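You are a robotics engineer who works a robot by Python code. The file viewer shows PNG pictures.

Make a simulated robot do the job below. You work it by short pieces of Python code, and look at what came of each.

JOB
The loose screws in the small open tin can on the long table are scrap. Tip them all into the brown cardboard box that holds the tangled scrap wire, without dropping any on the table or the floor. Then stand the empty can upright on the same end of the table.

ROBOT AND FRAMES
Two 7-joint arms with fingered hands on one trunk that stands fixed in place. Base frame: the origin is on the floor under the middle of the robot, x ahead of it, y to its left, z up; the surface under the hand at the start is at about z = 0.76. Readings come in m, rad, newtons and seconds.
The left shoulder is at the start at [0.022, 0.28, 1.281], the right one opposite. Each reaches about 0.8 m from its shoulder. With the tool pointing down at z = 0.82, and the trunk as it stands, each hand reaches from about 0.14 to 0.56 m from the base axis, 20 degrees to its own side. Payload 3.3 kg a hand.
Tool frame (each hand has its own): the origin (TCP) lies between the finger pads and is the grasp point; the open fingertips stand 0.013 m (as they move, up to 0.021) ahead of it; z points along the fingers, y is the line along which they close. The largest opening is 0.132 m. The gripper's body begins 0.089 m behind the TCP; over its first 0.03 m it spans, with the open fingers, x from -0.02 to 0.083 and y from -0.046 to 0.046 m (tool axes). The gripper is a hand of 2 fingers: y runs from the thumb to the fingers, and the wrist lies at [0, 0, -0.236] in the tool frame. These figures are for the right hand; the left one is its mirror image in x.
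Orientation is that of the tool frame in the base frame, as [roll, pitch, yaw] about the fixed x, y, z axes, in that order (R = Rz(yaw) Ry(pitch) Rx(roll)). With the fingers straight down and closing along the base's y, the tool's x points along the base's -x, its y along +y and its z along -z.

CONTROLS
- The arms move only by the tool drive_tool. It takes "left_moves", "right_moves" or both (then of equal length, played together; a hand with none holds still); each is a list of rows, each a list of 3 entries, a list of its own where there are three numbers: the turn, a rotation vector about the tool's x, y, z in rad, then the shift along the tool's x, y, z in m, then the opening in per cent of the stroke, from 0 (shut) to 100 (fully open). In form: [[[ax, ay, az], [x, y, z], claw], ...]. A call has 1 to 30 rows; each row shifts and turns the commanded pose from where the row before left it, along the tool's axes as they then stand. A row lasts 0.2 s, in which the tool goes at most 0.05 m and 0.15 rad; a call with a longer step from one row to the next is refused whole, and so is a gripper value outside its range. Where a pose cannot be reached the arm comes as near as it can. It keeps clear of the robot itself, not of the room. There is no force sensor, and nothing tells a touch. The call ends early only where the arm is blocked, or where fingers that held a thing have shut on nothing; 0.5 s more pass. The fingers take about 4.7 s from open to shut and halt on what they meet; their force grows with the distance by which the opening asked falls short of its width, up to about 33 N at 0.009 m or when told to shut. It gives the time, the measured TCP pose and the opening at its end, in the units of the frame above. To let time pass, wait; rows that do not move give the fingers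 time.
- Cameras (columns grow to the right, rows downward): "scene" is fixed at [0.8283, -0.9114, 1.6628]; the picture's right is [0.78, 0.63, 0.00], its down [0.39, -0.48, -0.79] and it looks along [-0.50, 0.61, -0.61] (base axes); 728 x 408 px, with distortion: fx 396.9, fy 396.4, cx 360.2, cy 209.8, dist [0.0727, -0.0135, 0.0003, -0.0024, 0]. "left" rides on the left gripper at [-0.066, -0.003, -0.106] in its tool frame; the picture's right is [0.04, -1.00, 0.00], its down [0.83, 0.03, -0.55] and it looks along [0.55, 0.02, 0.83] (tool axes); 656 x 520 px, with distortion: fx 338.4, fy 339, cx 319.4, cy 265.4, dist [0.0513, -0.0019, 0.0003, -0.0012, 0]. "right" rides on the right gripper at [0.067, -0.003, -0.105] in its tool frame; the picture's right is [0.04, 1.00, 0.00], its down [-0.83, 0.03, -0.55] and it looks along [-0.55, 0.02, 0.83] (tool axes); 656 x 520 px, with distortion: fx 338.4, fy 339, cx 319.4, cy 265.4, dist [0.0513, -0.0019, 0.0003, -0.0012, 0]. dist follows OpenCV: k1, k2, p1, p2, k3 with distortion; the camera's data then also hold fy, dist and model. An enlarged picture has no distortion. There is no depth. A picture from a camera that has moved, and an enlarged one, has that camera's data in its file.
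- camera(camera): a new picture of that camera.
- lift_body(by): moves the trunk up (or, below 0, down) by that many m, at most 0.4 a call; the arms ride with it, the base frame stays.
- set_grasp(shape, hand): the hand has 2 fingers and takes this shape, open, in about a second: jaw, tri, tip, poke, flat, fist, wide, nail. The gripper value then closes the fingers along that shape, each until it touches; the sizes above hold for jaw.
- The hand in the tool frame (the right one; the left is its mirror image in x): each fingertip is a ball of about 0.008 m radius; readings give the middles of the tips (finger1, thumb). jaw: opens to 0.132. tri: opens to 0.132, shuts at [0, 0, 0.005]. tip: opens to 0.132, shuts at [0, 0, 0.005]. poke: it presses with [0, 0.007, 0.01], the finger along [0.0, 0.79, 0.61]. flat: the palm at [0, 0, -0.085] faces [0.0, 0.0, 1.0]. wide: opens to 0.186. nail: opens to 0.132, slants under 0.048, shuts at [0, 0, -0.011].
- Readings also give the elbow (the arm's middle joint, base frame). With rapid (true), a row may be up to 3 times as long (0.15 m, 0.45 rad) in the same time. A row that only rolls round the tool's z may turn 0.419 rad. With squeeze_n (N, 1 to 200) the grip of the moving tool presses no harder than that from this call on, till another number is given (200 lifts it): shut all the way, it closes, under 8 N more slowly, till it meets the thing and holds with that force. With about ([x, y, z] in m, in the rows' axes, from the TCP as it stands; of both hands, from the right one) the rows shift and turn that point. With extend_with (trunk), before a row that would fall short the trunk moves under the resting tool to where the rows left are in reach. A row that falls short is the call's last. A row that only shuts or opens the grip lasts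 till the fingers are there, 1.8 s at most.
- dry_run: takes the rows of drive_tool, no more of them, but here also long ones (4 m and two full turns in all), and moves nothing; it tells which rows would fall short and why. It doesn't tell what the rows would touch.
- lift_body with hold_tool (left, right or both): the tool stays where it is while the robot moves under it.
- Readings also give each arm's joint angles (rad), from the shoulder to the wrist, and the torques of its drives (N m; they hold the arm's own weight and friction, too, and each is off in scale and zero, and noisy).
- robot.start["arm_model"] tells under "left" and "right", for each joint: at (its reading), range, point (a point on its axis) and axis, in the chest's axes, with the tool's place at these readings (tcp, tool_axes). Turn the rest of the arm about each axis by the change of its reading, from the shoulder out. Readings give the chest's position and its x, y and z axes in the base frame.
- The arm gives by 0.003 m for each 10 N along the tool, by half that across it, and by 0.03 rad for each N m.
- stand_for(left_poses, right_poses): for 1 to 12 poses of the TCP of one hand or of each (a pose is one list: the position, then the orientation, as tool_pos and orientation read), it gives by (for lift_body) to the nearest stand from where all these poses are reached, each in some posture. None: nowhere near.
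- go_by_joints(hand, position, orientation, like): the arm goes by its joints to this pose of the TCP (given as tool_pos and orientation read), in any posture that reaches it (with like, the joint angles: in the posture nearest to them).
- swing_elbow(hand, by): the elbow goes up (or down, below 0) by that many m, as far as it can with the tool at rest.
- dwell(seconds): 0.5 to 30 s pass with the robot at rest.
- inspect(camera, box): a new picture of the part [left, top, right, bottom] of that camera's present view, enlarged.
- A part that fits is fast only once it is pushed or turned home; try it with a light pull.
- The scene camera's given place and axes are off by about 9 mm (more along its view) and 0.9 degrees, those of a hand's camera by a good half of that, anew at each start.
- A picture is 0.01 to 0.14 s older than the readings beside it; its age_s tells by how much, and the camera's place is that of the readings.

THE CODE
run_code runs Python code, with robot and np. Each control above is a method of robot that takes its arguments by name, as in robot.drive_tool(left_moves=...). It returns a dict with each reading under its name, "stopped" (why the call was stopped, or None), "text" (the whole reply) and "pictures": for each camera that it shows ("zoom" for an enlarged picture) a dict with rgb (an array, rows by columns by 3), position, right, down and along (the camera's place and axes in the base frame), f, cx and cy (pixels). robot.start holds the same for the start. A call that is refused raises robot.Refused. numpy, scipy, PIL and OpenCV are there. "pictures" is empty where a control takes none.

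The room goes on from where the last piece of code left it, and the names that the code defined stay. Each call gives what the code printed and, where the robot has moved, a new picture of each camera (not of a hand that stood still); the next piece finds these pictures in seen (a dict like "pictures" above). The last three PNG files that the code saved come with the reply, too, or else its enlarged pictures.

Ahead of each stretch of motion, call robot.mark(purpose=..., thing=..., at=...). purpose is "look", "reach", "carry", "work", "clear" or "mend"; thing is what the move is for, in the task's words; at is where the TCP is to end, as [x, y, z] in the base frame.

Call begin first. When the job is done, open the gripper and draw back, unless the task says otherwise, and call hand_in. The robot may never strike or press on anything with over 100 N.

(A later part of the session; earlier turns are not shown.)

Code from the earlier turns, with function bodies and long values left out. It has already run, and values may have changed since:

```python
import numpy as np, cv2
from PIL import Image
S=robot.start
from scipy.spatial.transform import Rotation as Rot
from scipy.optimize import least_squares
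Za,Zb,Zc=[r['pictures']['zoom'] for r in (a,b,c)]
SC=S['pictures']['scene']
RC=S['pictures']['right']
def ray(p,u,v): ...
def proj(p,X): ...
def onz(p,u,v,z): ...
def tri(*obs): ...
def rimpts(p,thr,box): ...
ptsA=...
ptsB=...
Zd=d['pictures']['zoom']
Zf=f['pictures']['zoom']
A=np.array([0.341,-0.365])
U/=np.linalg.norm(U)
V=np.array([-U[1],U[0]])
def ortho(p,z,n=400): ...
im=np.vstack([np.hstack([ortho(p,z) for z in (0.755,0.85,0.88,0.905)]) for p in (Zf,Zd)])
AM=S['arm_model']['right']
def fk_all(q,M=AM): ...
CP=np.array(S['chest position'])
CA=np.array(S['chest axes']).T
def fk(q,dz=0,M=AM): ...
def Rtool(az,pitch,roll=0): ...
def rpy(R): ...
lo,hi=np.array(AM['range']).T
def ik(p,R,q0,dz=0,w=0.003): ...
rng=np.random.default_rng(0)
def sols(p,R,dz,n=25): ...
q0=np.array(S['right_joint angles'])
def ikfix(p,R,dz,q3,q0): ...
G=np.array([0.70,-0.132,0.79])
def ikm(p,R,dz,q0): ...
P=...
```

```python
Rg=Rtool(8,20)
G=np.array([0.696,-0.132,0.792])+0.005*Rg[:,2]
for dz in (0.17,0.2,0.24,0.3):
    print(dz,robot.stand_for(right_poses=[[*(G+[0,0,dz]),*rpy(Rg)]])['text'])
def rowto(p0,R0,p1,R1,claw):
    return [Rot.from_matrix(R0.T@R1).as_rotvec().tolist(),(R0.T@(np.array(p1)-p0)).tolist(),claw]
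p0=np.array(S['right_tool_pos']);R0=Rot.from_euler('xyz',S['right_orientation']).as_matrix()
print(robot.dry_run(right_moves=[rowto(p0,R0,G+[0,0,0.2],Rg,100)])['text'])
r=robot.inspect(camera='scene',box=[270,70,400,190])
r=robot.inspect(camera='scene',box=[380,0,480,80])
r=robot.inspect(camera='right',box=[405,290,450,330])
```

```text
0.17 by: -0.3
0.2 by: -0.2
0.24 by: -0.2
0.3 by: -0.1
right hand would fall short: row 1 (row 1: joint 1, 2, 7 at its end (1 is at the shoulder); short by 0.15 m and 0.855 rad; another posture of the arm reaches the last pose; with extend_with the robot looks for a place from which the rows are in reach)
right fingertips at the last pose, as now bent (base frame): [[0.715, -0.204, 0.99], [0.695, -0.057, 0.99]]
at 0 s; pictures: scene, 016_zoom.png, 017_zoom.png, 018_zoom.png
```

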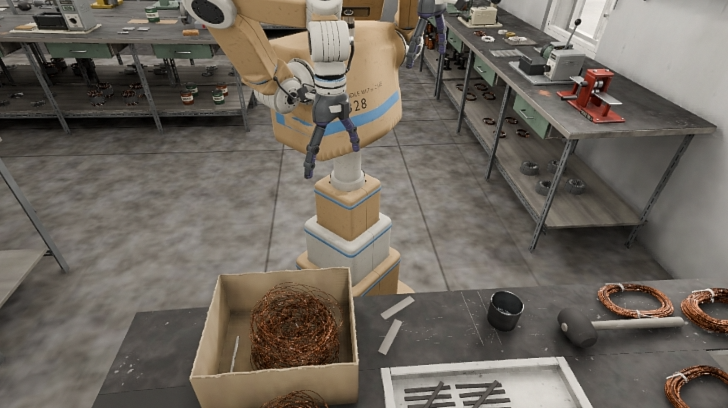

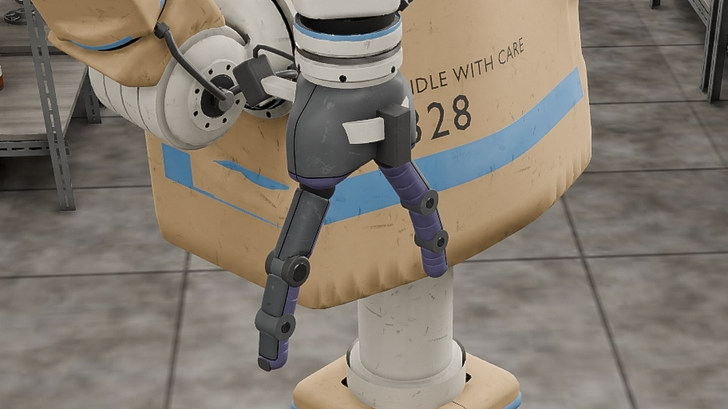

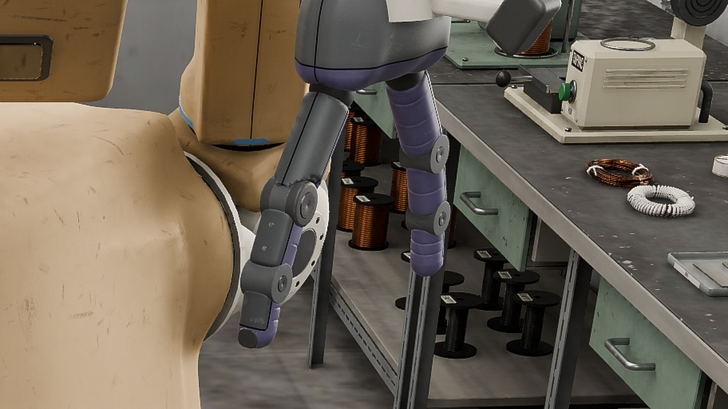

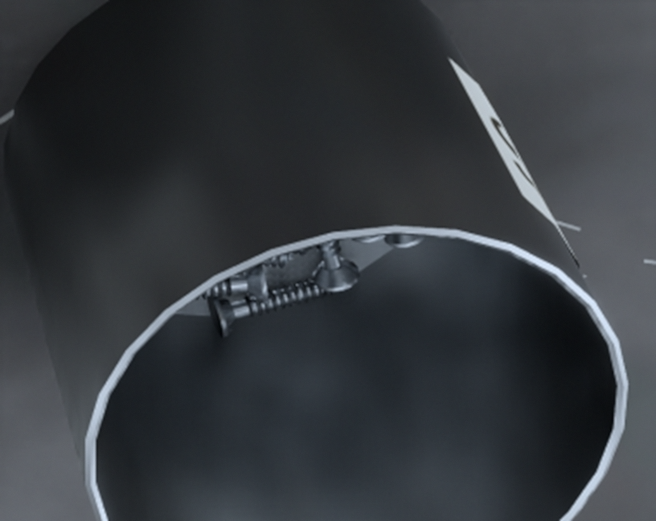

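```python
pre=G-0.085*Rg[:,2]+[0,0,0.24]
qp,e=ikfix(pre,Rg,0,-0.45,np.array([0.4,0,-0.45,1.7,0.2,-0.8,1.6]));print(qp.round(2),e,fk(qp)[2][3])
robot.mark(purpose='reach',thing='tin can with the screws',at=G.tolist())
r=robot.go_by_joints(hand='right',position=pre.tolist(),orientation=rpy(Rg).tolist(),like=qp.tolist())
print(r['text'])
```

```text
[ 0.48  0.02 -0.45  1.66  0.27 -0.89  1.65] 5.825055283805711e-13 [ 0.17654837 -0.27293992  1.03304763]
time: 4.9
left_tool_pos: [0.2841, -0.0112, 1.3569]
left_orientation: [-3.141, -0.004, 3.142]
left_gripper_width: 0.1317
left_shape: jaw
left_fingertips: [[-0.0001, 0.0741, 0.0051], [-0.0004, -0.0747, 0.005]]
left_joint angles: [2.946, -0.307, -2.286, 1.126, -0.456, 1.662, -1.131]
left_joint torques: [7.84, 5.45, 0.18, -4.65, 0.04, 0.03, 0.05]
left_elbow: [0.0947, 0.1736, 1.5428]
right_tool_pos: [0.6216, -0.1423, 1.0597]
right_orientation: [-3.129, -1.223, 0.128]
right_gripper_width: 0.1319
right_shape: jaw
right_fingertips: [[-0.0005, 0.0742, 0.0049], [0.0005, -0.0746, 0.0048]]
right_joint angles: [0.499, 0.08, -0.524, 1.679, 0.278, -0.913, 1.742]
right_joint torques: [10.64, -2.22, 1.85, 4.93, 0.24, 0.85, 0.02]
right_elbow: [0.1814, -0.2898, 1.0329]
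trunk travel left (down, up): [-0.562, 0.198]
chest position: [0.0057, -0.0006, 1.2816]
chest axes: [[0.9999, 0.0, -0.0117], [0.0, 1.0, 0.0009], [0.0117, -0.0009, 0.9999]]
at 5 s; pictures: scene, right
```

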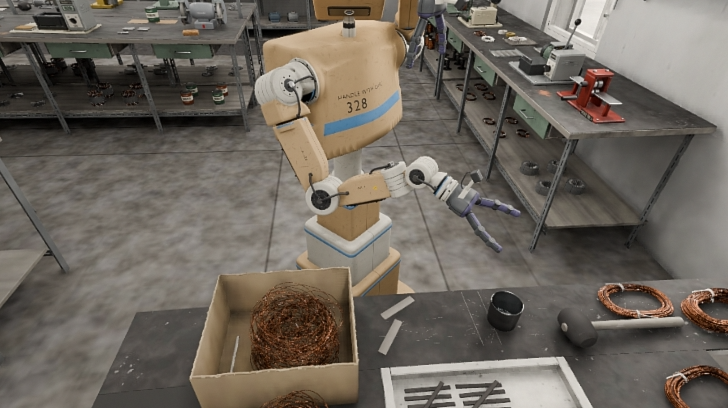

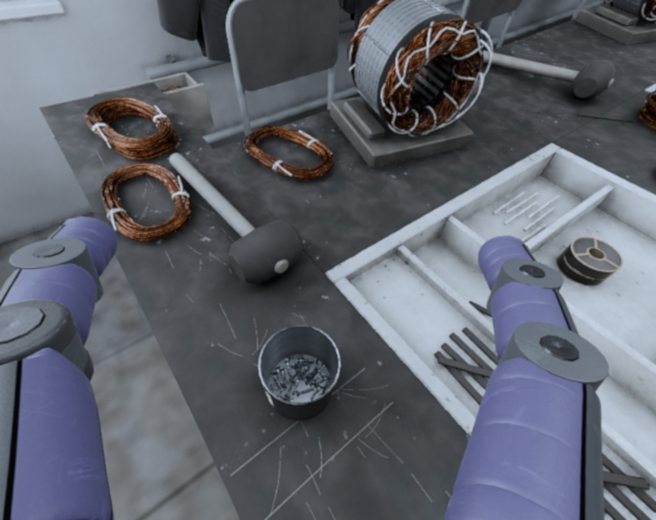

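```python
last=r
R1=seen['right']
Z1=robot.inspect(camera='right',box=[240,315,360,430])['pictures']['zoom']
```

```text
at 5 s; pictures: 022_zoom.png
```

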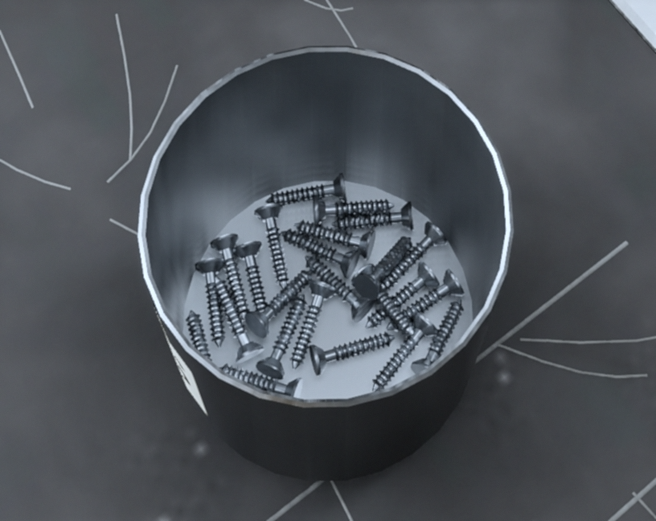

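```python
pts1=np.array([(142,235),(152,172),(190,106),(250,65),(325,48),(400,63),(462,108),(498,165),(510,228),(497,290),(455,352),(395,390),(325,403),(255,392),(195,355),(158,300)],float)
def fitc(p,pts,z):
    P=np.array([onz(p,u,v,z) for u,v in pts])[:,:2]
    r=least_squares(lambda x:np.linalg.norm(P-x[:2],axis=1)-x[2],[*P.mean(0),0.04])
    return r.x.round(4),np.abs(r.fun).max().round(4)
for z in (0.81,0.82,0.83):
    print(z,fitc(Z1,pts1,z),fitc(Zb,ptsB,z),fitc(Za,ptsA,z))
print(tri((R1,327,273),(RC,403,354),(SC,564,357)))
print(tri((R1,282,266),(Za,652,307),(Zb,356,515)))
print(tri((R1,231,475),(Za,193,118)))
```

```text
0.81 (array([ 0.6743, -0.1228,  0.0418]), np.float64(0.0006)) (array([ 0.7048, -0.126 ,  0.0419]), np.float64(0.0009)) (array([ 0.6949, -0.1262,  0.0398]), np.float64(0.0006))
0.82 (array([ 0.6706, -0.1236,  0.0406]), np.float64(0.0005)) (array([ 0.6956, -0.1308,  0.0411]), np.float64(0.0009)) (array([ 0.6965, -0.1354,  0.0394]), np.float64(0.0006))
0.83 (array([ 0.6669, -0.1245,  0.0394]), np.float64(0.0005)) (array([ 0.6864, -0.1356,  0.0403]), np.float64(0.0009)) (array([ 0.6981, -0.1446,  0.0389]), np.float64(0.0006))
(array([ 0.8579, -0.1355,  0.7403]), [0.0137, 0.0116, 0.0027])
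(array([ 0.8324, -0.0735,  0.7755]), [0.013, 0.0029, 0.012])
(array([ 0.5845, -0.0603,  0.7164]), [0.011, 0.011])
at 5 s; pictures: none, as the robot has not moved
```

```python
Z1b=robot.inspect(camera='right',box=[200,220,440,520])['pictures']['zoom']
r=robot.lift_body(by=-0.23);last=r
print(r['text'])
```

```text
time: 8.3
left_tool_pos: [0.2834, -0.0118, 1.1266]
left_orientation: [-3.141, -0.002, 3.142]
left_gripper_width: 0.1317
left_shape: jaw
left_fingertips: [[-0.0001, 0.0741, 0.0051], [-0.0004, -0.0747, 0.005]]
left_joint angles: [2.971, -0.211, -2.342, 1.164, 0.532, 1.66, -0.22]
left_joint torques: [7.87, 4.65, 0.55, -4.38, 0.03, -0.05, 0.02]
left_elbow: [0.1295, 0.198, 1.3169]
right_tool_pos: [0.6221, -0.1427, 0.8298]
right_orientation: [-3.137, -1.217, 0.137]
right_gripper_width: 0.1319
right_shape: jaw
right_fingertips: [[-0.0005, 0.0742, 0.0049], [0.0005, -0.0746, 0.0048]]
right_joint angles: [0.543, 0.084, -0.536, 1.756, 0.328, -0.96, 1.693]
right_joint torques: [9.4, -2.34, 1.83, 4.63, 0.08, 0.87, 0.08]
right_elbow: [0.1886, -0.2913, 0.7993]
trunk travel left (down, up): [-0.332, 0.428]
chest position: [0.0219, -0.0016, 1.0508]
chest axes: [[0.996, 0.0001, -0.0898], [0.0, 1.0, 0.0008], [0.0898, -0.0007, 0.996]]
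at 8 s; pictures: scene, right, left, 023_zoom.png
```

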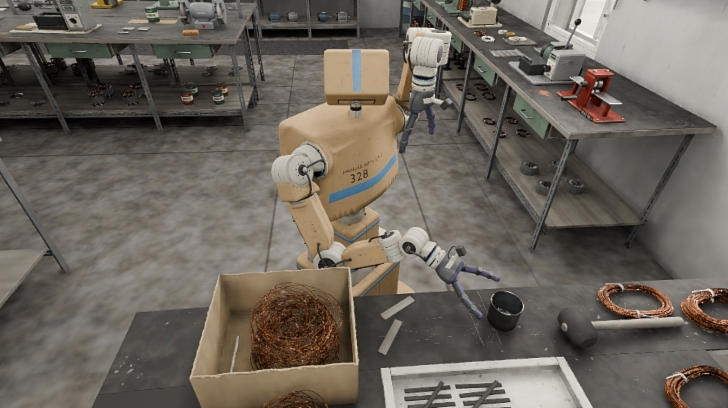

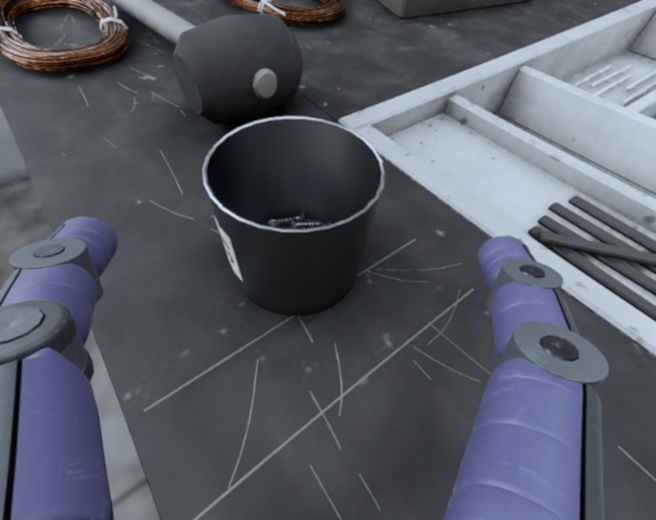

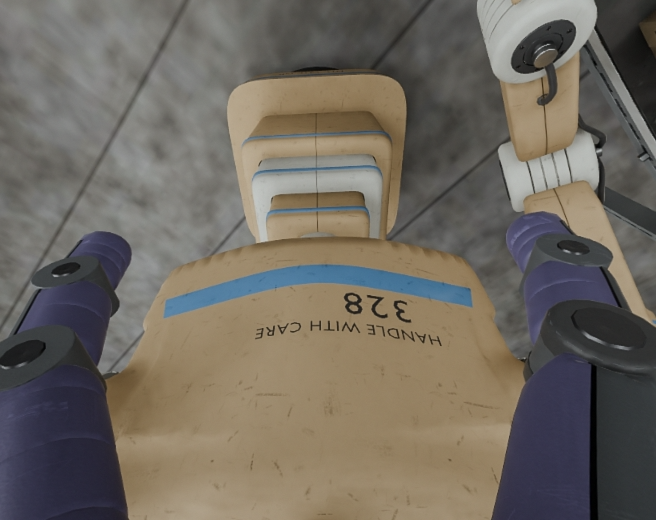

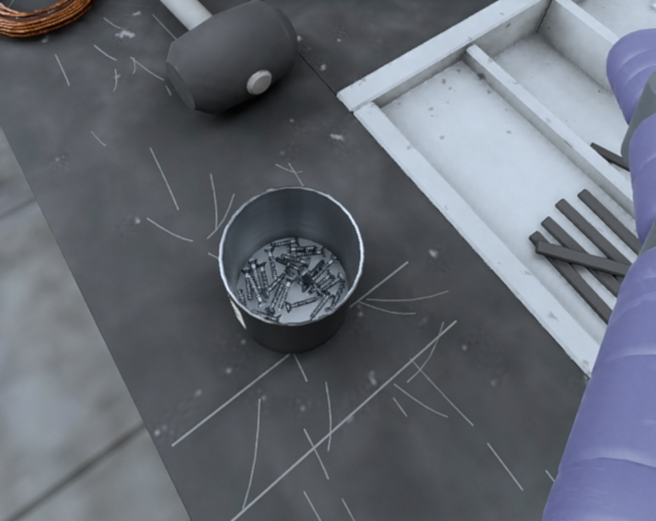

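```python
R2=seen['right']
Zs=robot.inspect(camera='scene',box=[430,245,550,340])['pictures']['zoom']
def pose(r=None):
    r=r or last
    return np.array(r['right_tool_pos']),Rot.from_euler('xyz',r['right_orientation']).as_matrix()
p,R=pose()
print(proj(Zs,p+np.array(last['right_fingertips'])@R.T),proj(R2,p+np.array(last['right_fingertips'])@R.T))
Z2=robot.inspect(camera='right',box=[180,100,410,325])['pictures']['zoom']
```

```text
[[291.80396292 271.87669807]
 [365.84785726 114.96985249]] [[512.59793696 256.49519991]
 [116.97555158 241.46865971]]
at 8 s; pictures: 026_zoom.png, 027_zoom.png
```

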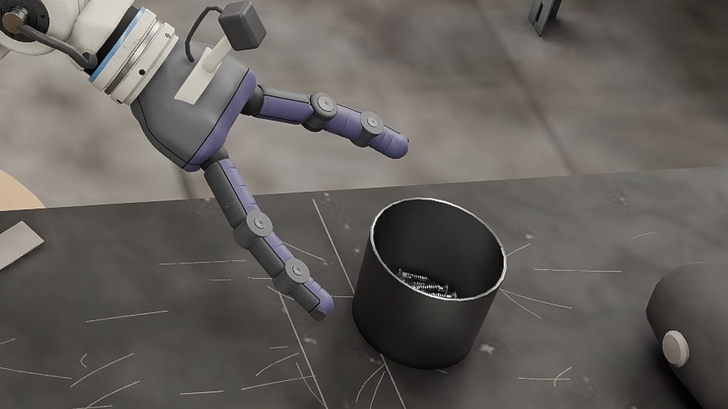

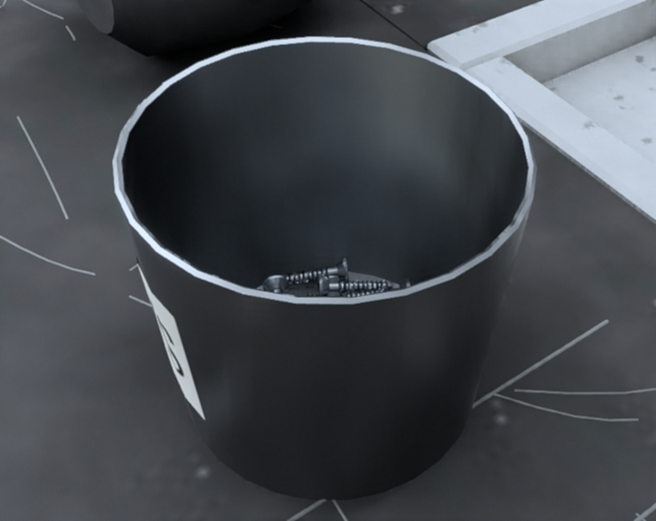

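```python
def corr(p,x):
    B=np.stack([p['right'],p['down'],p['along']],1)
    q=dict(p);B2=B@Rot.from_rotvec(x[3:6]).as_matrix()
    q['position']=np.array(p['position'])+B@x[:3];q['right'],q['down'],q['along']=B2.T
    return q
def issc(p): return np.linalg.norm(np.array(p['position'])-SC['position'])<1e-3
flat=[[(R2,144,410),(Z1b,172,445),(Za,193,118)],
[(R2,416,239),(Z1b,408,262),(Za,317,403),(Zb,64,240),(Z2,608,321),(Z1,627,242)],
[(R2,160,150),(Z1b,150,148),(Za,583,209),(Zb,545,365),(Z2,18,117)],
[(R2,183,194),(Z1b,178,209),(Za,471,207),(Zb,485,275),(Z2,67,218)],
[(R2,149,200),(Z1b,147,218),(Za,467,174),(Zb,542,257)],
[(R2,473,289),(Z1b,456,321)],
[(R2,257,360),(Z1b,260,399),(Za,208,196)],
[(R2,428,282),(Z1b,415,313),(Za,248,374),(Zb,57,170),(Z2,638,420)],
[(Zc,610,181),(RC,361,191)],[(Zc,593,249),(RC,310,211)]]
free=[[(R2,265,83),(Z1b,259,82),(Za,652,307),(Zb,356,515)],
[(R2,339,120),(Z1b,337,94),(RC,403,354),(SC,564,357)],
[(SC,381,368),(RC,263,227),(Zd,502,419),(Zc,572,320)],
[(Zc,499,88),(Zd,612,265)],[(Zc,519,309),(Zd,348,511)],
[(R1,553,144),(RC,243,448)]]
pts2=np.array([(117,170),(128,125),(175,78),(245,48),(320,39),(400,50),(475,83),(520,130),(533,180),(515,228),(465,269),(390,295),(315,300),(240,289),(175,260),(130,215)],float)
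rims=[(Z2,pts2),(Z1,pts1),(Zb,ptsB),(Za,ptsA)]
tips=p+np.array(last['right_fingertips'])@R.T
known=[(tips[0],Zs,321,307,0.002),(tips[1],Zs,397,146,0.002),(tips[0],R2,505,263,0.002),(tips[1],R2,88,244,0.004)]
t0=p0+np.array(S['right_fingertips'])@R0.T
known+=[(t0[1],SC,308.5,174,0.003),(t0[0],SC,356.5,148,0.003)]
X0=np.concatenate([np.zeros(12),[0.68,-0.13,0.82,0.04,0.75]]+[tri(*o)[0][:2] for o in flat]+[tri(*o)[0] for o in free])
def res(x):
    C=lambda p:corr(p,x[:6] if issc(p) else x[6:12])
    out=list(x[:3]/0.008)+list(x[3:6]/0.014)+list(x[6:9]/0.004)+list(x[9:12]/0.008)
    def add(X,p,u,v,s=None):
        o,d=ray(C(p),u,v);L=np.linalg.norm(X-o)
        out.extend(np.cross(d,X-o)/(s or (0.0005+0.002*L)))
    k=17
    for ob in flat:
        for o in ob: add(np.array([x[k],x[k+1],x[16]]),*o)
        k+=2
    for ob in free:
        for o in ob: add(x[k:k+3],*o)
        k+=3
    for o in known: add(*o)
    for p,pts in rims:
        c=C(p)
        for u,v in pts: out.append((np.linalg.norm(onz(c,u,v,x[14])[:2]-x[12:14])-x[15])/0.002)
    return np.array(out)
ba=least_squares(res,X0,loss='soft_l1');x=ba.x
print(x[:6].round(4),x[6:12].round(4),'can',x[12:17].round(4),'rms',np.sqrt((ba.fun**2).mean()),np.abs(ba.fun).max())
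print(x[17+2*len(flat):].reshape(-1,3).round(3))
XS,XH=x[:6].copy(),x[6:12].copy()
C=lambda p:corr(p,XS if issc(p) else XH)
for z in (0.815,0.82,0.825): print(z,fitc(Z2,pts2,z),fitc(C(Z2),pts2,z))
zb=x[17+2*len(flat):].reshape(-1,3)[3:5,2].mean()
print([onz(C(Zc),u,v,zb).round(3) for u,v in ((499,88),(519,308),(137,335),(198,104))])
print(proj(C(R2),tips),proj(C(Zs),tips),proj(C(SC),t0))
```

```text
[-0.0056  0.0013  0.012   0.0119 -0.0089 -0.0154] [ 0.0066 -0.0005  0.0032  0.0114  0.0032 -0.0009] can [ 0.6734 -0.1312  0.831   0.0393  0.761 ] rms 0.2870317018236849 1.6377845886026596
[[ 0.809 -0.081  0.798]
 [ 0.835 -0.138  0.761]
 [ 0.513 -0.457  0.762]
 [ 0.329 -0.36   0.909]
 [ 0.522 -0.555  0.912]
 [ 1.232 -0.544  0.765]]
0.815 (array([ 0.69  , -0.12  ,  0.0457]), np.float64(0.0009)) (array([ 0.6943, -0.1266,  0.0459]), np.float64(0.0007))
0.82 (array([ 0.6837, -0.1214,  0.0437]), np.float64(0.0009)) (array([ 0.6878, -0.128 ,  0.0438]), np.float64(0.0006))
0.825 (array([ 0.6774, -0.1227,  0.0417]), np.float64(0.0008)) (array([ 0.6814, -0.1293,  0.0418]), np.float64(0.0006))
[array([ 0.33 , -0.361,  0.91 ]), array([ 0.521, -0.553,  0.91 ]), array([ 0.288, -0.785,  0.91 ]), array([ 0.096, -0.593,  0.91 ])]
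[[498.12878893 261.72417322]
 [ 91.08094785 245.88236835]] [[318.38440415 305.33110457]
 [394.33102742 146.5396088 ]] [[356.2682255  148.2689005 ]
 [309.09242068 174.92917768]]
at 8 s; pictures: none, as the robot has not moved
```

```python
CAN=x[12:14].copy()
G=np.array([*CAN,0.801])+0.004*Rg[:,2]
def rows_for(poses,start=None):
    p,R=start or pose();rows=[]
    for p1,R1_,cl in poses:
        rows.append(rowto(p,R,p1,R1_,float(cl)));p,R=np.array(p1),R1_
    return rows
def slerp(Ra,Rb,s): return Ra@Rot.from_rotvec(s*Rot.from_matrix(Ra.T@Rb).as_rotvec()).as_matrix()
ss=lambda s:s*s*(3-2*s)
p,R=pose();n=7
poses=[(p+(G-p)*ss(i/n),slerp(R,Rg,ss(i/n)),100-22*i/n) for i in range(1,n+1)]
robot.mark(purpose='reach',thing='tin can with the screws',at=G.tolist())
last=robot.drive_tool(right_moves=rows_for(poses)+[[[0,0,0],[0,0,0],0]],squeeze_n=18)
def show(r=None):
    r=r or last
    print('stopped',r['stopped']);print('\n'.join(l for l in r['text'].split('\n') if not l.startswith('left_')))
show();print(G,rpy(Rg))
Zs2=robot.inspect(camera='scene',box=[430,245,550,340])['pictures']['zoom']
```

```text
stopped None
time: 12.0
right_tool_pos: [0.6748, -0.13, 0.7995]
right_orientation: [3.139, -1.226, 0.142]
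right_gripper_width: 0.0677
right_shape: jaw
right_fingertips: [[0.0004, 0.0398, 0.0049], [0.0007, -0.0447, 0.0037]]
right_joint angles: [0.649, 0.0, -0.485, 1.407, 0.23, -0.738, 1.747]
right_joint torques: [11.63, -2.88, 1.77, 5.53, 0.31, 0.85, 0.01]
right_elbow: [0.216, -0.2665, 0.8169]
right joints allow a turn about the tool's z of: [0.524, -6.283]
trunk travel left (down, up): [-0.332, 0.428]
chest position: [0.0224, -0.0015, 1.0507]
chest axes: [[0.9959, 0.0001, -0.0904], [0.0, 1.0, 0.0007], [0.0904, -0.0006, 0.9959]]
[ 0.67710831 -0.13069405  0.79963192] [ 3.14159265 -1.22173048  0.13962634]
at 12 s; pictures: scene, right, 029_zoom.png
```

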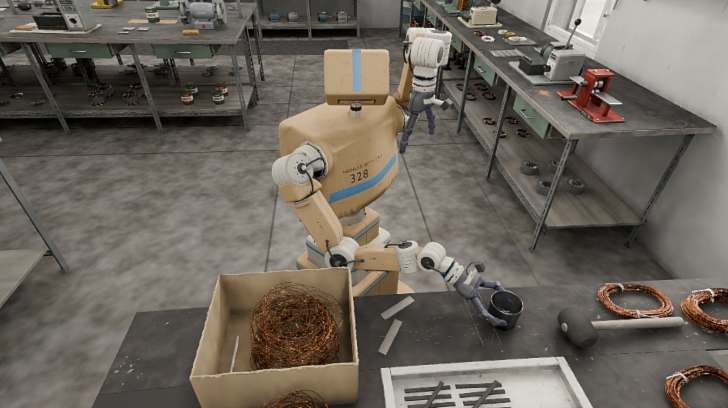

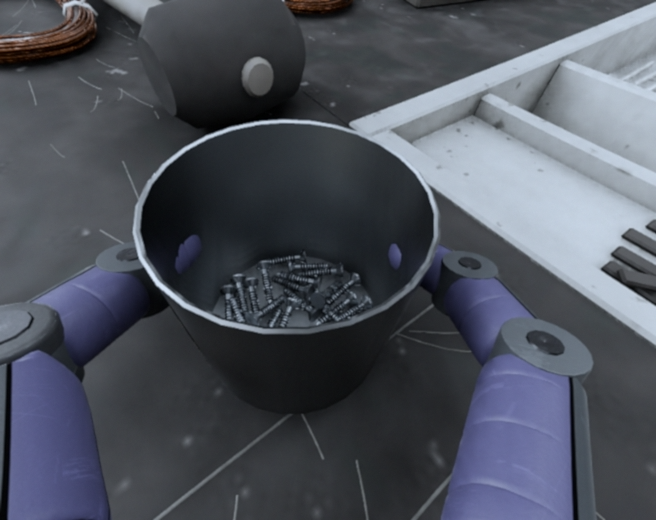

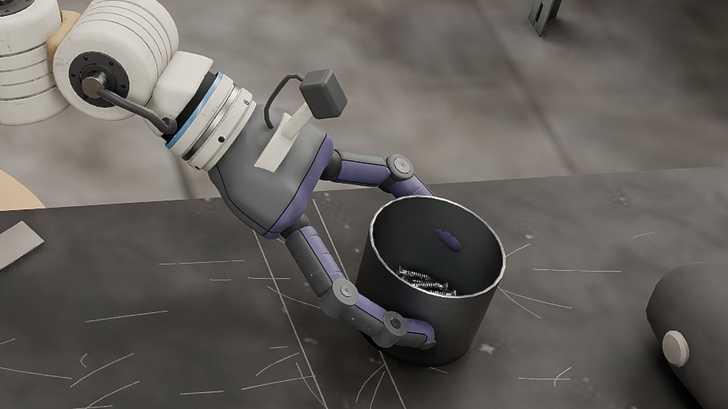

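```python
R3=seen['right'];Pg,Rgm=pose()
pts3=np.array([(137,230),(143,196),(172,158),(220,131),(285,121),(350,130),(400,158),(430,195),(436,235),(420,273),(385,304),(340,324),(285,331),(230,323),(180,301),(150,268)],float)
print(fitc(C(R3),pts3,0.831))
A=np.array([0.33,-0.361]);Bc=np.array([0.521,-0.554]);Cc=np.array([0.288,-0.785]);D=np.array([0.096,-0.593])
U=(D-A+Cc-Bc)/2;LU=np.linalg.norm(U);U/=LU;V=(Bc-A+Cc-D)/2;LV=np.linalg.norm(V);V/=LV;print(U,V,LU,LV)
ax_t=Rgm.T@[0,0,1];top_t=Rgm.T@(np.array([*fitc(C(R3),pts3,0.831)[0][:2],0.831])-Pg);print(ax_t,top_t)
im=np.vstack([np.hstack([ortho(C(p),z) for z in (0.765,0.87,0.89,0.91)]) for p in (Zf,Zd)])
Image.fromarray(im).save('o.png')
# hand+can hull points in the tool frame
e1=np.array([0,1.,0]);e1-=ax_t*(e1@ax_t);e1/=np.linalg.norm(e1);e2=np.cross(ax_t,e1)
th=np.linspace(0,2*np.pi,36,endpoint=False)
ring=0.04*(np.outer(np.cos(th),e1)+np.outer(np.sin(th),e2))
parts={'rim':top_t+ring,'bot':top_t-0.07*ax_t+ring,
 'fing':np.array([[sx*0.013,sy*y,z] for sx in(-1,1) for sy in(-1,1) for y,z in((0.055,0.005),(0.068,-0.015),(0.078,-0.045),(0.05,-0.09))]),
 'cam':np.array([[xx,yy,z] for xx in(0.05,0.095) for yy in(-0.022,0.022) for z in(-0.09,-0.135)]),
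 'body':np.array([[rr*np.cos(t),rr*np.sin(t),z] for t in th for rr,z in((0.046,-0.1),(0.046,-0.14),(0.046,-0.18),(0.06,-0.236))])}
def uv(X): X=np.atleast_2d(X);return np.stack([(X[:,:2]-A)@U,(X[:,:2]-A)@V,X[:,2]],1)
for roll,pit in ((0,20),(-45,20),(-75,20),(-95,20),(-110,19),(-125,18),(-140,16),(-155,13),(-168,10)):
    Rr=Rtool(-52,pit,roll);a_=Rr@ax_t
    print(roll,'tilt',np.degrees(np.arccos(a_[2])).round(),'dir',(a_[:2]@U).round(2),(a_[:2]@V).round(2),{k:(lambda W:uv(W[W[:,2].argmin()]+[*A,0])[0].round(3).tolist())(v@Rr.T) for k,v in parts.items()})
```

```text
(array([ 0.6732, -0.1286,  0.0398]), np.float64(0.0005))
[-0.71014153 -0.70405895] [ 0.70526297 -0.7089458 ] 0.32880769455716813 0.271529924686028
[ 0.94114431  0.00087633 -0.33800386] [ 0.02917765 -0.00158136 -0.0119555 ]
0 tilt 0.0 dir 0.0 0.0 {'rim': [0.01, 0.037, 0.031], 'bot': [0.01, 0.037, -0.039], 'fing': [-0.055, 0.007, -0.014], 'cam': [-0.03, -0.064, 0.078], 'body': [-0.013, -0.109, -0.009]}
-45 tilt 42.0 dir -0.67 -0.01 {'rim': [-0.052, -0.001, -0.004], 'bot': [-0.005, -0.001, -0.056], 'fing': [-0.043, -0.029, -0.049], 'cam': [-0.06, -0.071, 0.049], 'body': [-0.017, -0.108, -0.009]}
-75 tilt 70.0 dir -0.93 -0.12 {'rim': [-0.043, -0.011, -0.028], 'bot': [0.022, -0.002, -0.052], 'fing': [-0.009, -0.037, -0.06], 'cam': [-0.064, -0.08, 0.023], 'body': [-0.009, -0.109, -0.009]}
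-95 tilt 88.0 dir -0.97 -0.23 {'rim': [-0.032, -0.01, -0.04], 'bot': [0.036, 0.006, -0.043], 'fing': [-0.011, -0.037, -0.06], 'cam': [-0.103, -0.083, 0.002], 'body': [-0.009, -0.109, -0.009]}
-110 tilt 101.0 dir -0.93 -0.32 {'rim': [-0.022, -0.006, -0.046], 'bot': [0.043, 0.016, -0.032], 'fing': [0.007, -0.037, -0.06], 'cam': [-0.093, -0.092, -0.021], 'body': [-0.013, -0.109, -0.011]}
-125 tilt 114.0 dir -0.82 -0.39 {'rim': [-0.01, -0.008, -0.05], 'bot': [0.048, 0.02, -0.021], 'fing': [0.024, -0.037, -0.055], 'cam': [-0.077, -0.099, -0.041], 'body': [-0.009, -0.109, -0.013]}
-140 tilt 127.0 dir -0.66 -0.45 {'rim': [0.0, -0.002, -0.051], 'bot': [0.047, 0.029, -0.009], 'fing': [0.04, -0.034, -0.047], 'cam': [-0.057, -0.104, -0.059], 'body': [-0.013, -0.108, -0.017]}
-155 tilt 139.0 dir -0.46 -0.47 {'rim': [0.009, 0.005, -0.05], 'bot': [0.041, 0.038, 0.003], 'fing': [0.053, -0.03, -0.036], 'cam': [-0.033, -0.106, -0.073], 'body': [-0.009, -0.107, -0.022]}
-168 tilt 148.0 dir -0.25 -0.47 {'rim': [0.008, 0.015, -0.048], 'bot': [0.026, 0.047, 0.012], 'fing': [0.051, -0.005, -0.025], 'cam': [-0.011, -0.105, -0.08], 'body': [-0.014, -0.106, -0.028]}
at 12 s; pictures: o.png
```

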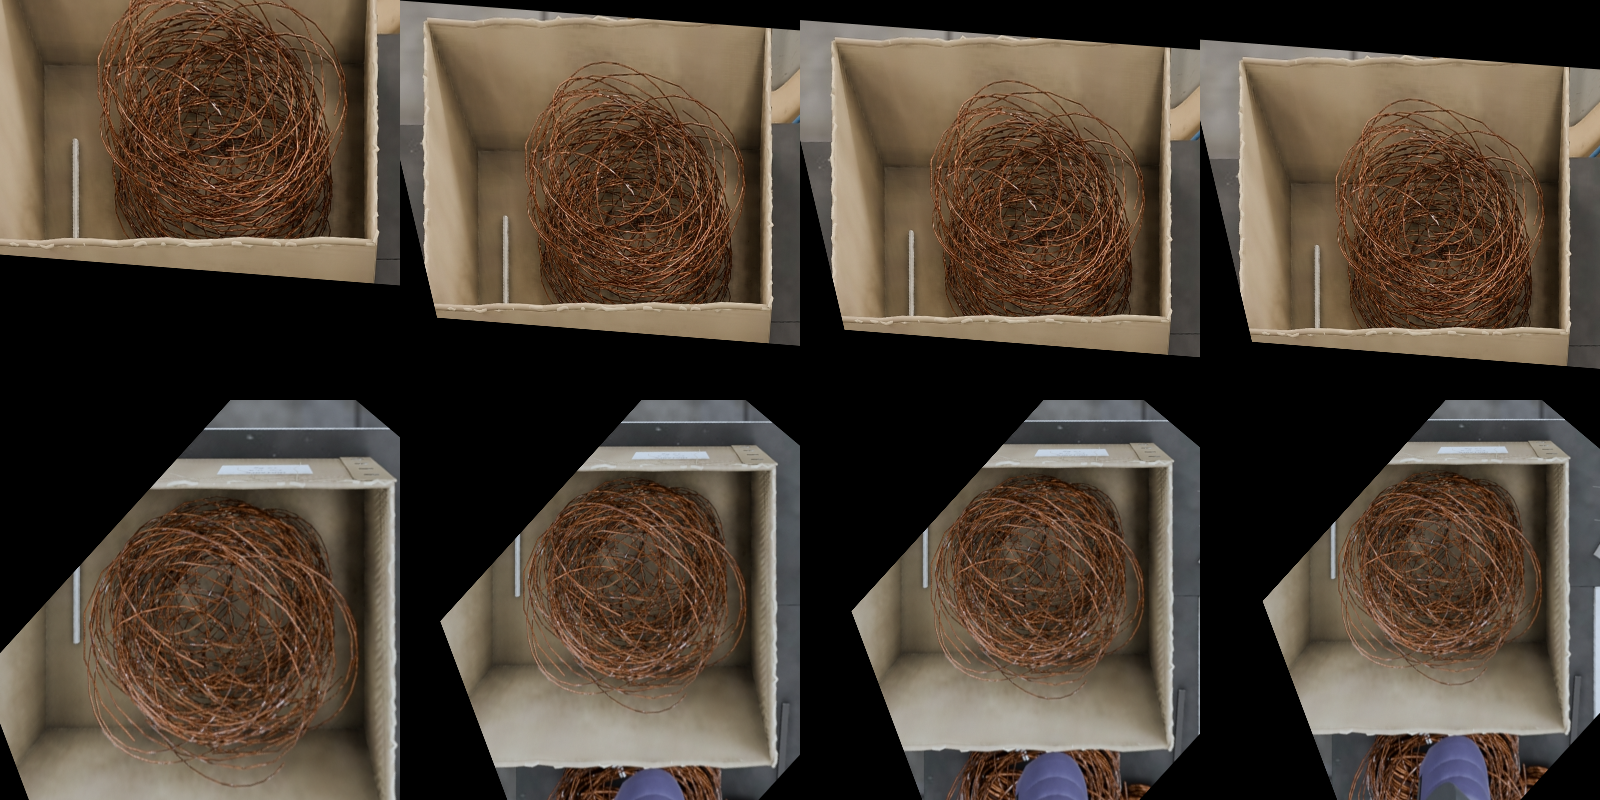

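```python
PP=np.array([*(A+0.23*U+0.16*V),0.99]);print(PP)
robot.mark(purpose='carry',thing='tin can with the screws',at=PP.tolist())
last=robot.lift_body(by=0.26);show()
SH=np.array([0.022,-0.28])
def arc(pa,pb,s):
    a,b=pa[:2]-SH,pb[:2]-SH
    ra,rb=np.linalg.norm(a),np.linalg.norm(b);ta,tb=np.arctan2(a[1],a[0]),np.arctan2(b[1],b[0])
    r_,t=ra+(rb-ra)*s,ta+(tb-ta)*s
    return np.array([*(SH+r_*np.array([np.cos(t),np.sin(t)])),pa[2]+(pb[2]-pa[2])*s])
p,R=pose();n=24;AZ=-54
carry=[(arc(p,PP,ss(i/n)),slerp(R,Rtool(AZ,20),ss(i/n)),0) for i in range(1,n+1)]
test=carry+[(PP,Rtool(AZ,20,-90),0),(PP,Rtool(AZ,16,-140),0),(PP+[0,0,0.015],Rtool(AZ,10,-168),0)]
print(robot.dry_run(right_moves=rows_for(test))['text'])
```

```text
[ 0.27950952 -0.63636489  0.99      ]
stopped None
time: 15.7
right_tool_pos: [0.6764, -0.1304, 1.0573]
right_orientation: [3.139, -1.226, 0.142]
right_gripper_width: 0.0678
right_shape: jaw
right_fingertips: [[0.0004, 0.0398, 0.0049], [0.0003, -0.0442, 0.0049]]
right_joint angles: [0.625, -0.002, -0.49, 1.304, 0.199, -0.693, 1.794]
right_joint torques: [13.34, -1.98, 2.1, 6.22, 0.36, 1.06, -0.01]
right_elbow: [0.2124, -0.264, 1.089]
trunk travel left (down, up): [-0.592, 0.168]
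chest position: [0.0066, -0.0018, 1.3107]
chest axes: [[1.0, 0.0, -0.0092], [0.0, 1.0, 0.0007], [0.0092, -0.0007, 1.0]]
every row is in reach
right fingertips at the last pose, as now bent (base frame): [[0.314, -0.618, 1.015], [0.245, -0.664, 0.997]]
at 16 s; pictures: scene, right, left
```

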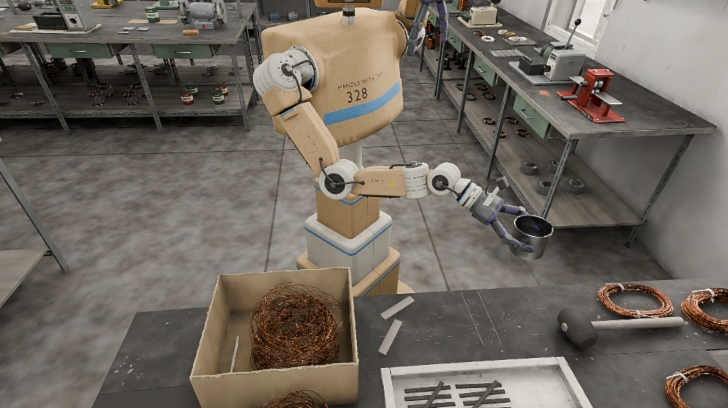

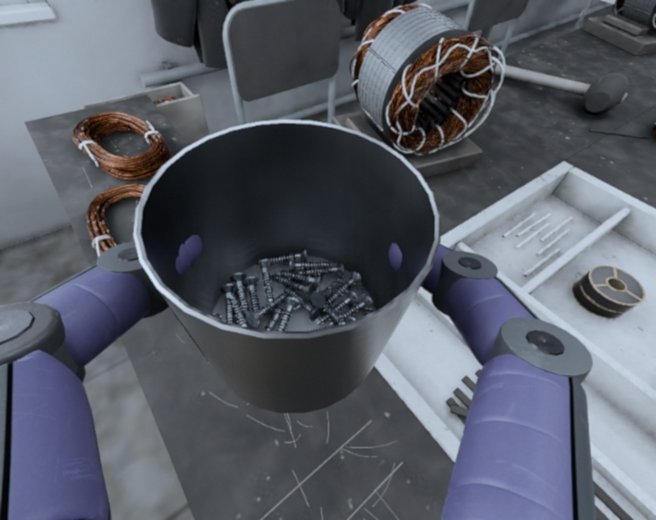

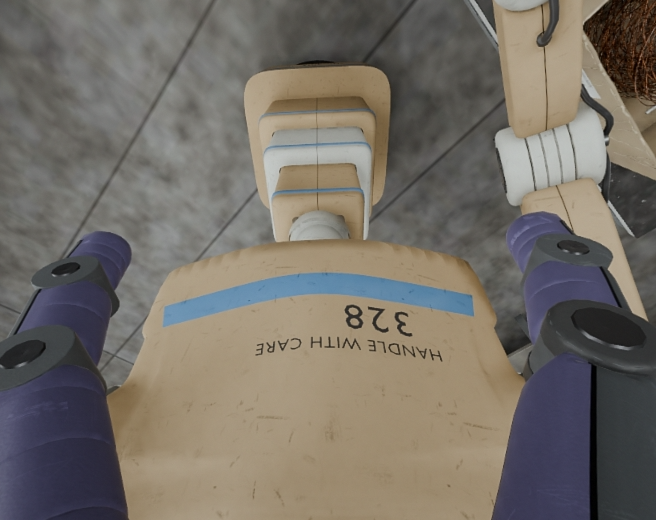

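```python
rows=rows_for(carry);print(max(np.linalg.norm(r_[1]) for r_ in rows))
last=robot.drive_tool(right_moves=rows);show();print(PP,rpy(Rtool(AZ,20)),uv(pose()[0]))
Zp=robot.inspect(camera='scene',box=[160,200,400,408])['pictures']['zoom']
```

```text
0.0440638783435655
stopped None
time: 20.9
right_tool_pos: [0.2794, -0.6342, 0.9913]
right_orientation: [3.141, -1.224, -0.941]
right_gripper_width: 0.0679
right_shape: jaw
right_fingertips: [[0.0004, 0.0398, 0.0049], [0.0003, -0.0442, 0.0049]]
right_joint angles: [-0.56, 0.337, 0.302, 2.121, 0.703, -0.696, 1.887]
right_joint torques: [-0.57, 5.37, 3.21, 4.99, 0.62, 1.21, -0.01]
right_elbow: [-0.1014, -0.3853, 1.0698]
right joints allow a turn about the tool's z of: [1.396, -5.061]
trunk travel left (down, up): [-0.592, 0.168]
chest position: [0.0042, -0.0033, 1.3112]
chest axes: [[1.0, 0.0, -0.0071], [0.0, 1.0, 0.0021], [0.0071, -0.0021, 1.0]]
[ 0.27950952 -0.63636489  0.99      ] [ 3.14159265 -1.22173048 -0.9424778 ] [[0.22828207 0.15799769 0.9913    ]]
at 21 s; pictures: scene, right, 035_zoom.png
```

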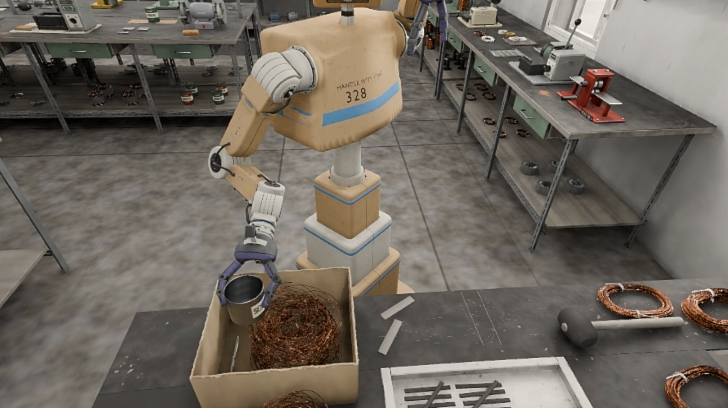

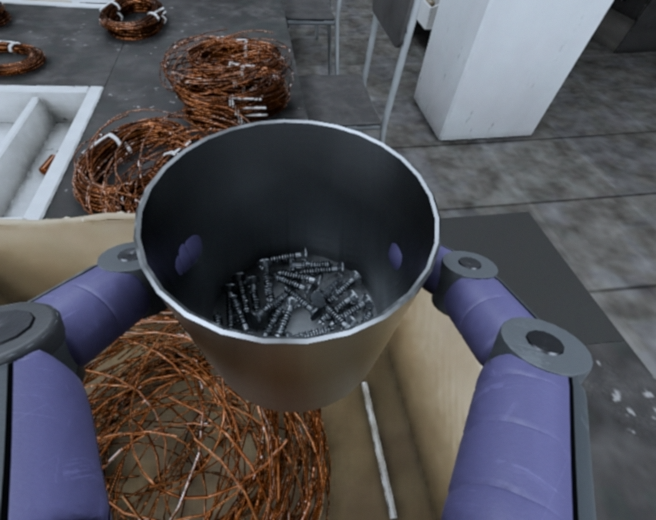

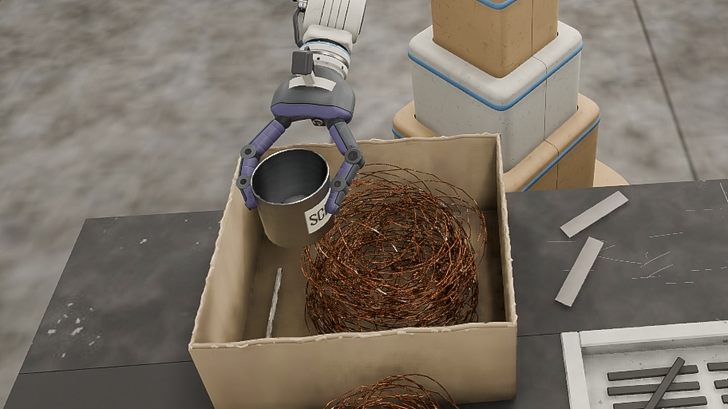

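```python
R4=seen['right'];SC4=seen['scene']
def overlay(p,lines,name):
    im=p['rgb'].copy()
    for L,col in lines:
        L=np.array(L);ok=(L-p['position'])@np.array(p['along'])>0.03
        for u,v in proj(C(p),L[ok]):
            if abs(u)<2000 and abs(v)<2000: cv2.circle(im,(int(round(u)),int(round(v))),1,col,-1)
    Image.fromarray(im).save(name)
cs=[A,Bc,Cc,D,A]
rimL=[[*(cs[i]+(cs[i+1]-cs[i])*s),0.91] for i in range(4) for s in np.linspace(0,1,40)]
p,R=pose()
overlay(R4,[(rimL,(0,255,0)),(p+parts['rim']@R.T,(255,0,0))],'o1.png')
overlay(Zp,[(rimL,(0,255,0)),(p+parts['rim']@R.T,(255,0,0)),(p+parts['bot']@R.T,(255,0,0)),(p+parts['cam']@R.T,(0,255,255)),(p+parts['fing']@R.T,(255,255,0))],'o2.png')
overlay(Zs2,[(Pg+parts['cam']@Rgm.T,(0,255,255)),(Pg+parts['body']@Rgm.T,(0,255,0))],'o3.png')
```

```text
at 21 s; pictures: o1.png, o2.png, o3.png
```

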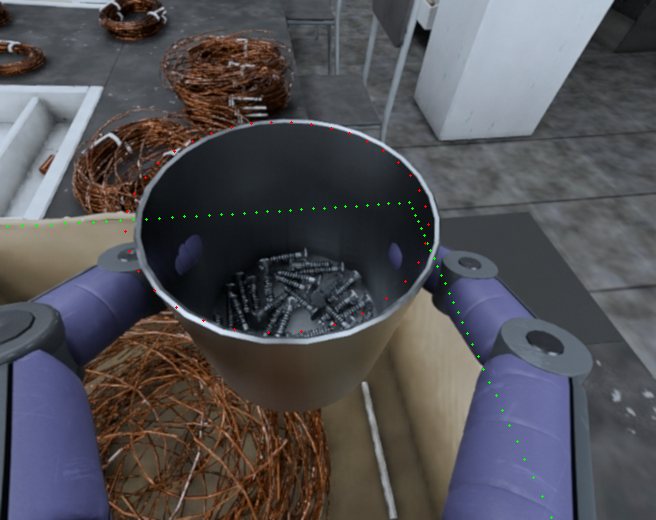

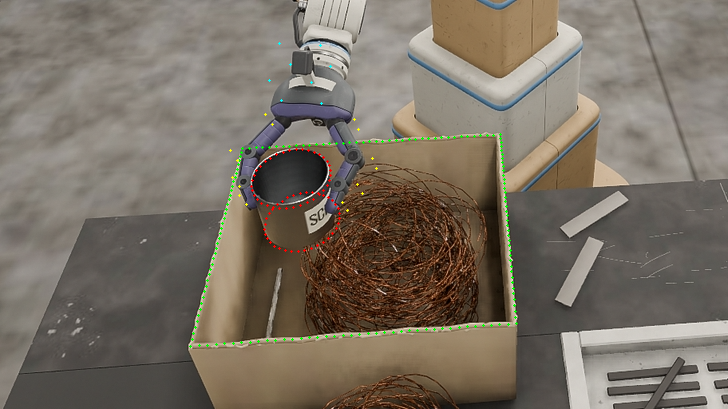

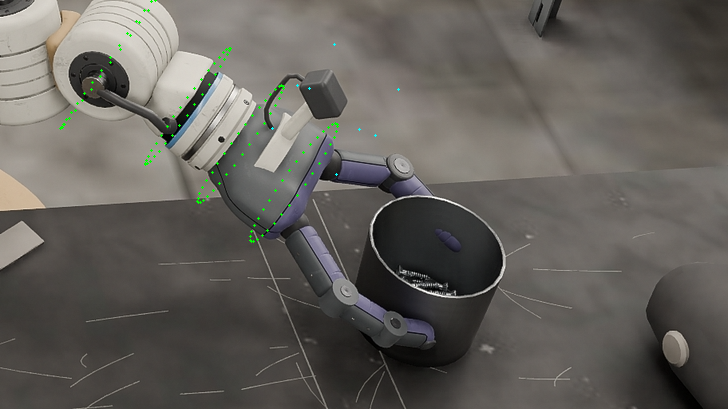

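```python
def pourpose(roll):
    a=abs(roll)
    pit=np.interp(a,[0,95,145,168],[20,20,15,10])
    z=np.interp(a,[0,90,125,145,168],[0.99,0.979,0.976,0.985,1.0])
    return (np.array([*PP[:2],z]),Rtool(AZ,pit,-a),0)
rolls=[4,11,19,27,35,43,51,59,67,74,80,86,91]+list(np.linspace(95,145,17))
robot.mark(purpose='work',thing='tip the screws into the cardboard box',at=pourpose(145)[0].tolist())
last=robot.drive_tool(right_moves=rows_for([pourpose(a) for a in rolls]));show();print(uv(pose()[0]))
Zp2=robot.inspect(camera='scene',box=[160,200,400,408])['pictures']['zoom']
```

```text
stopped None
time: 27.4
right_tool_pos: [0.2782, -0.6371, 0.9858]
right_orientation: [2.004, 0.91, 0.977]
right_gripper_width: 0.0679
right_shape: jaw
right_fingertips: [[0.0004, 0.0398, 0.0049], [0.0003, -0.0442, 0.0049]]
right_joint angles: [-0.604, 0.661, -0.079, 2.011, 1.141, -0.628, -0.48]
right_joint torques: [-0.72, 6.82, 4.17, 4.13, 0.75, 0.87, -0.04]
right_elbow: [-0.0879, -0.455, 1.1066]
right joints allow a turn about the tool's z of: [3.84, -2.618]
trunk travel left (down, up): [-0.592, 0.168]
chest position: [0.0032, -0.0034, 1.3107]
chest axes: [[1.0, 0.0, -0.007], [0.0, 1.0, 0.0023], [0.007, -0.0023, 1.0]]
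[[0.23117601 0.15920731 0.9858    ]]
at 27 s; pictures: scene, right, 038_zoom.png
```

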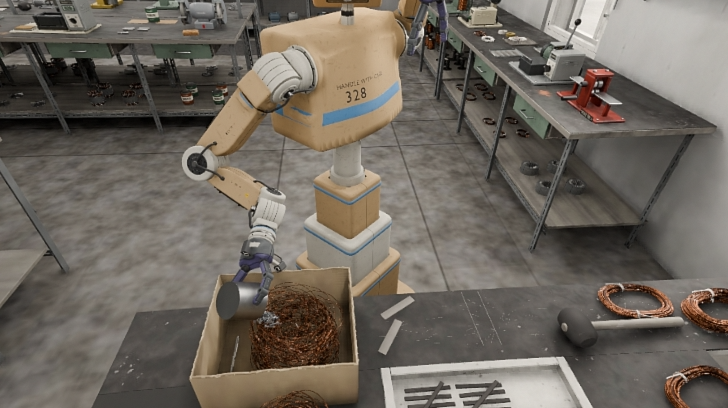

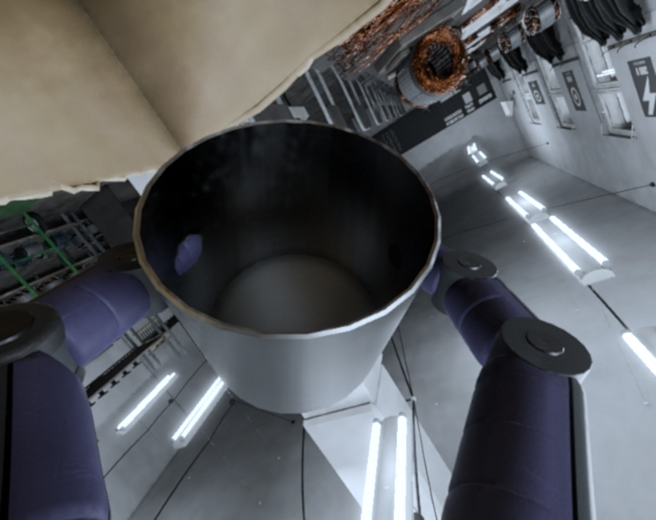

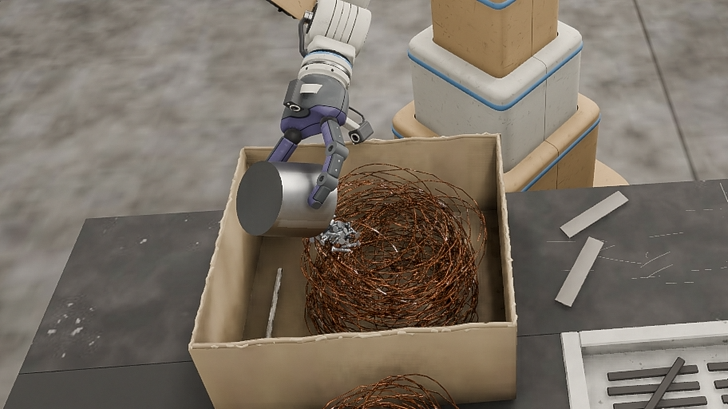

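```python
z1=robot.inspect(camera='right',box=[120,105,455,350])['pictures']['zoom']
Image.fromarray((255*(z1['rgb']/255.)**0.5).astype(np.uint8)).save('in.png')
z2=robot.inspect(camera='scene',box=[215,285,335,355])['pictures']['zoom']
Image.fromarray(z2['rgb']).save('heap.png')
for z in (0.84,0.86,0.88,0.9): print(uv(onz(C(Zp2),339,236,z)).round(3))
```

```text
[[0.207 0.092 0.84 ]]
[[0.203 0.108 0.86 ]]
[[0.199 0.123 0.88 ]]
[[0.195 0.139 0.9  ]]
at 27 s; pictures: in.png, heap.png
```

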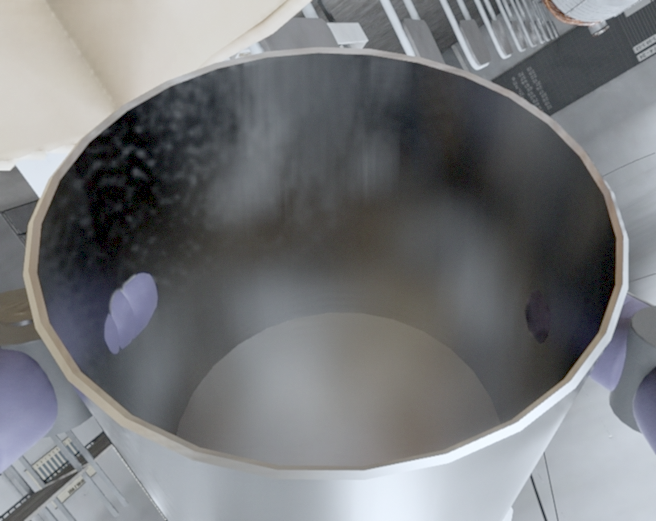

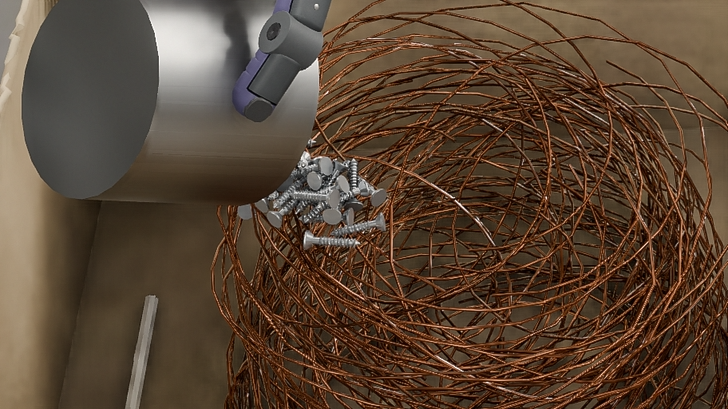

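```python
Zh=z2
pile=onz(C(Zp2),339,236,0.89)
p4,Rr4=np.array([0.2794,-0.6342,0.9913]),Rtool(AZ,20)
def camat(p,R):
    c=dict(C(R4));T=R@Rr4.T
    c['position']=p+T@(c['position']-p4)
    for k in('right','down','along'): c[k]=T@c[k]
    return c
UP=np.array([Pg[0]+0.001,Pg[1],1.05])
for s in (0,0.03,0.06,0.1,0.15,0.2):
  for z in (1.0,1.03,1.05):
    pp=arc(PP,UP,s);pp[2]=z
    print(s,z,uv(pp).round(3),proj(camat(pp,slerp(Rtool(AZ,20),Rg,s)),pile).round())
```

```text
0 1.0 [[0.23 0.16 1.  ]] [[240. 434.]]
0 1.03 [[0.23 0.16 1.03]] [[247. 445.]]
0 1.05 [[0.23 0.16 1.05]] [[250. 451.]]
0.03 1.0 [[0.215 0.169 1.   ]] [[265. 448.]]
0.03 1.03 [[0.215 0.169 1.03 ]] [[269. 457.]]
0.03 1.05 [[0.215 0.169 1.05 ]] [[271. 462.]]
0.06 1.0 [[0.2   0.177 1.   ]] [[291. 463.]]
0.06 1.03 [[0.2   0.177 1.03 ]] [[292. 471.]]
0.06 1.05 [[0.2   0.177 1.05 ]] [[293. 475.]]
0.1 1.0 [[0.179 0.188 1.   ]] [[328. 486.]]
0.1 1.03 [[0.179 0.188 1.03 ]] [[325. 491.]]
0.1 1.05 [[0.179 0.188 1.05 ]] [[323. 494.]]
0.15 1.0 [[0.152 0.2   1.   ]] [[378. 521.]]
0.15 1.03 [[0.152 0.2   1.03 ]] [[368. 522.]]
0.15 1.05 [[0.152 0.2   1.05 ]] [[363. 522.]]
0.2 1.0 [[0.123 0.21  1.   ]] [[435. 564.]]
0.2 1.03 [[0.123 0.21  1.03 ]] [[417. 559.]]
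0.2 1.05 [[0.123 0.21  1.05 ]] [[407. 557.]]
at 27 s; pictures: none, as the robot has not moved
```

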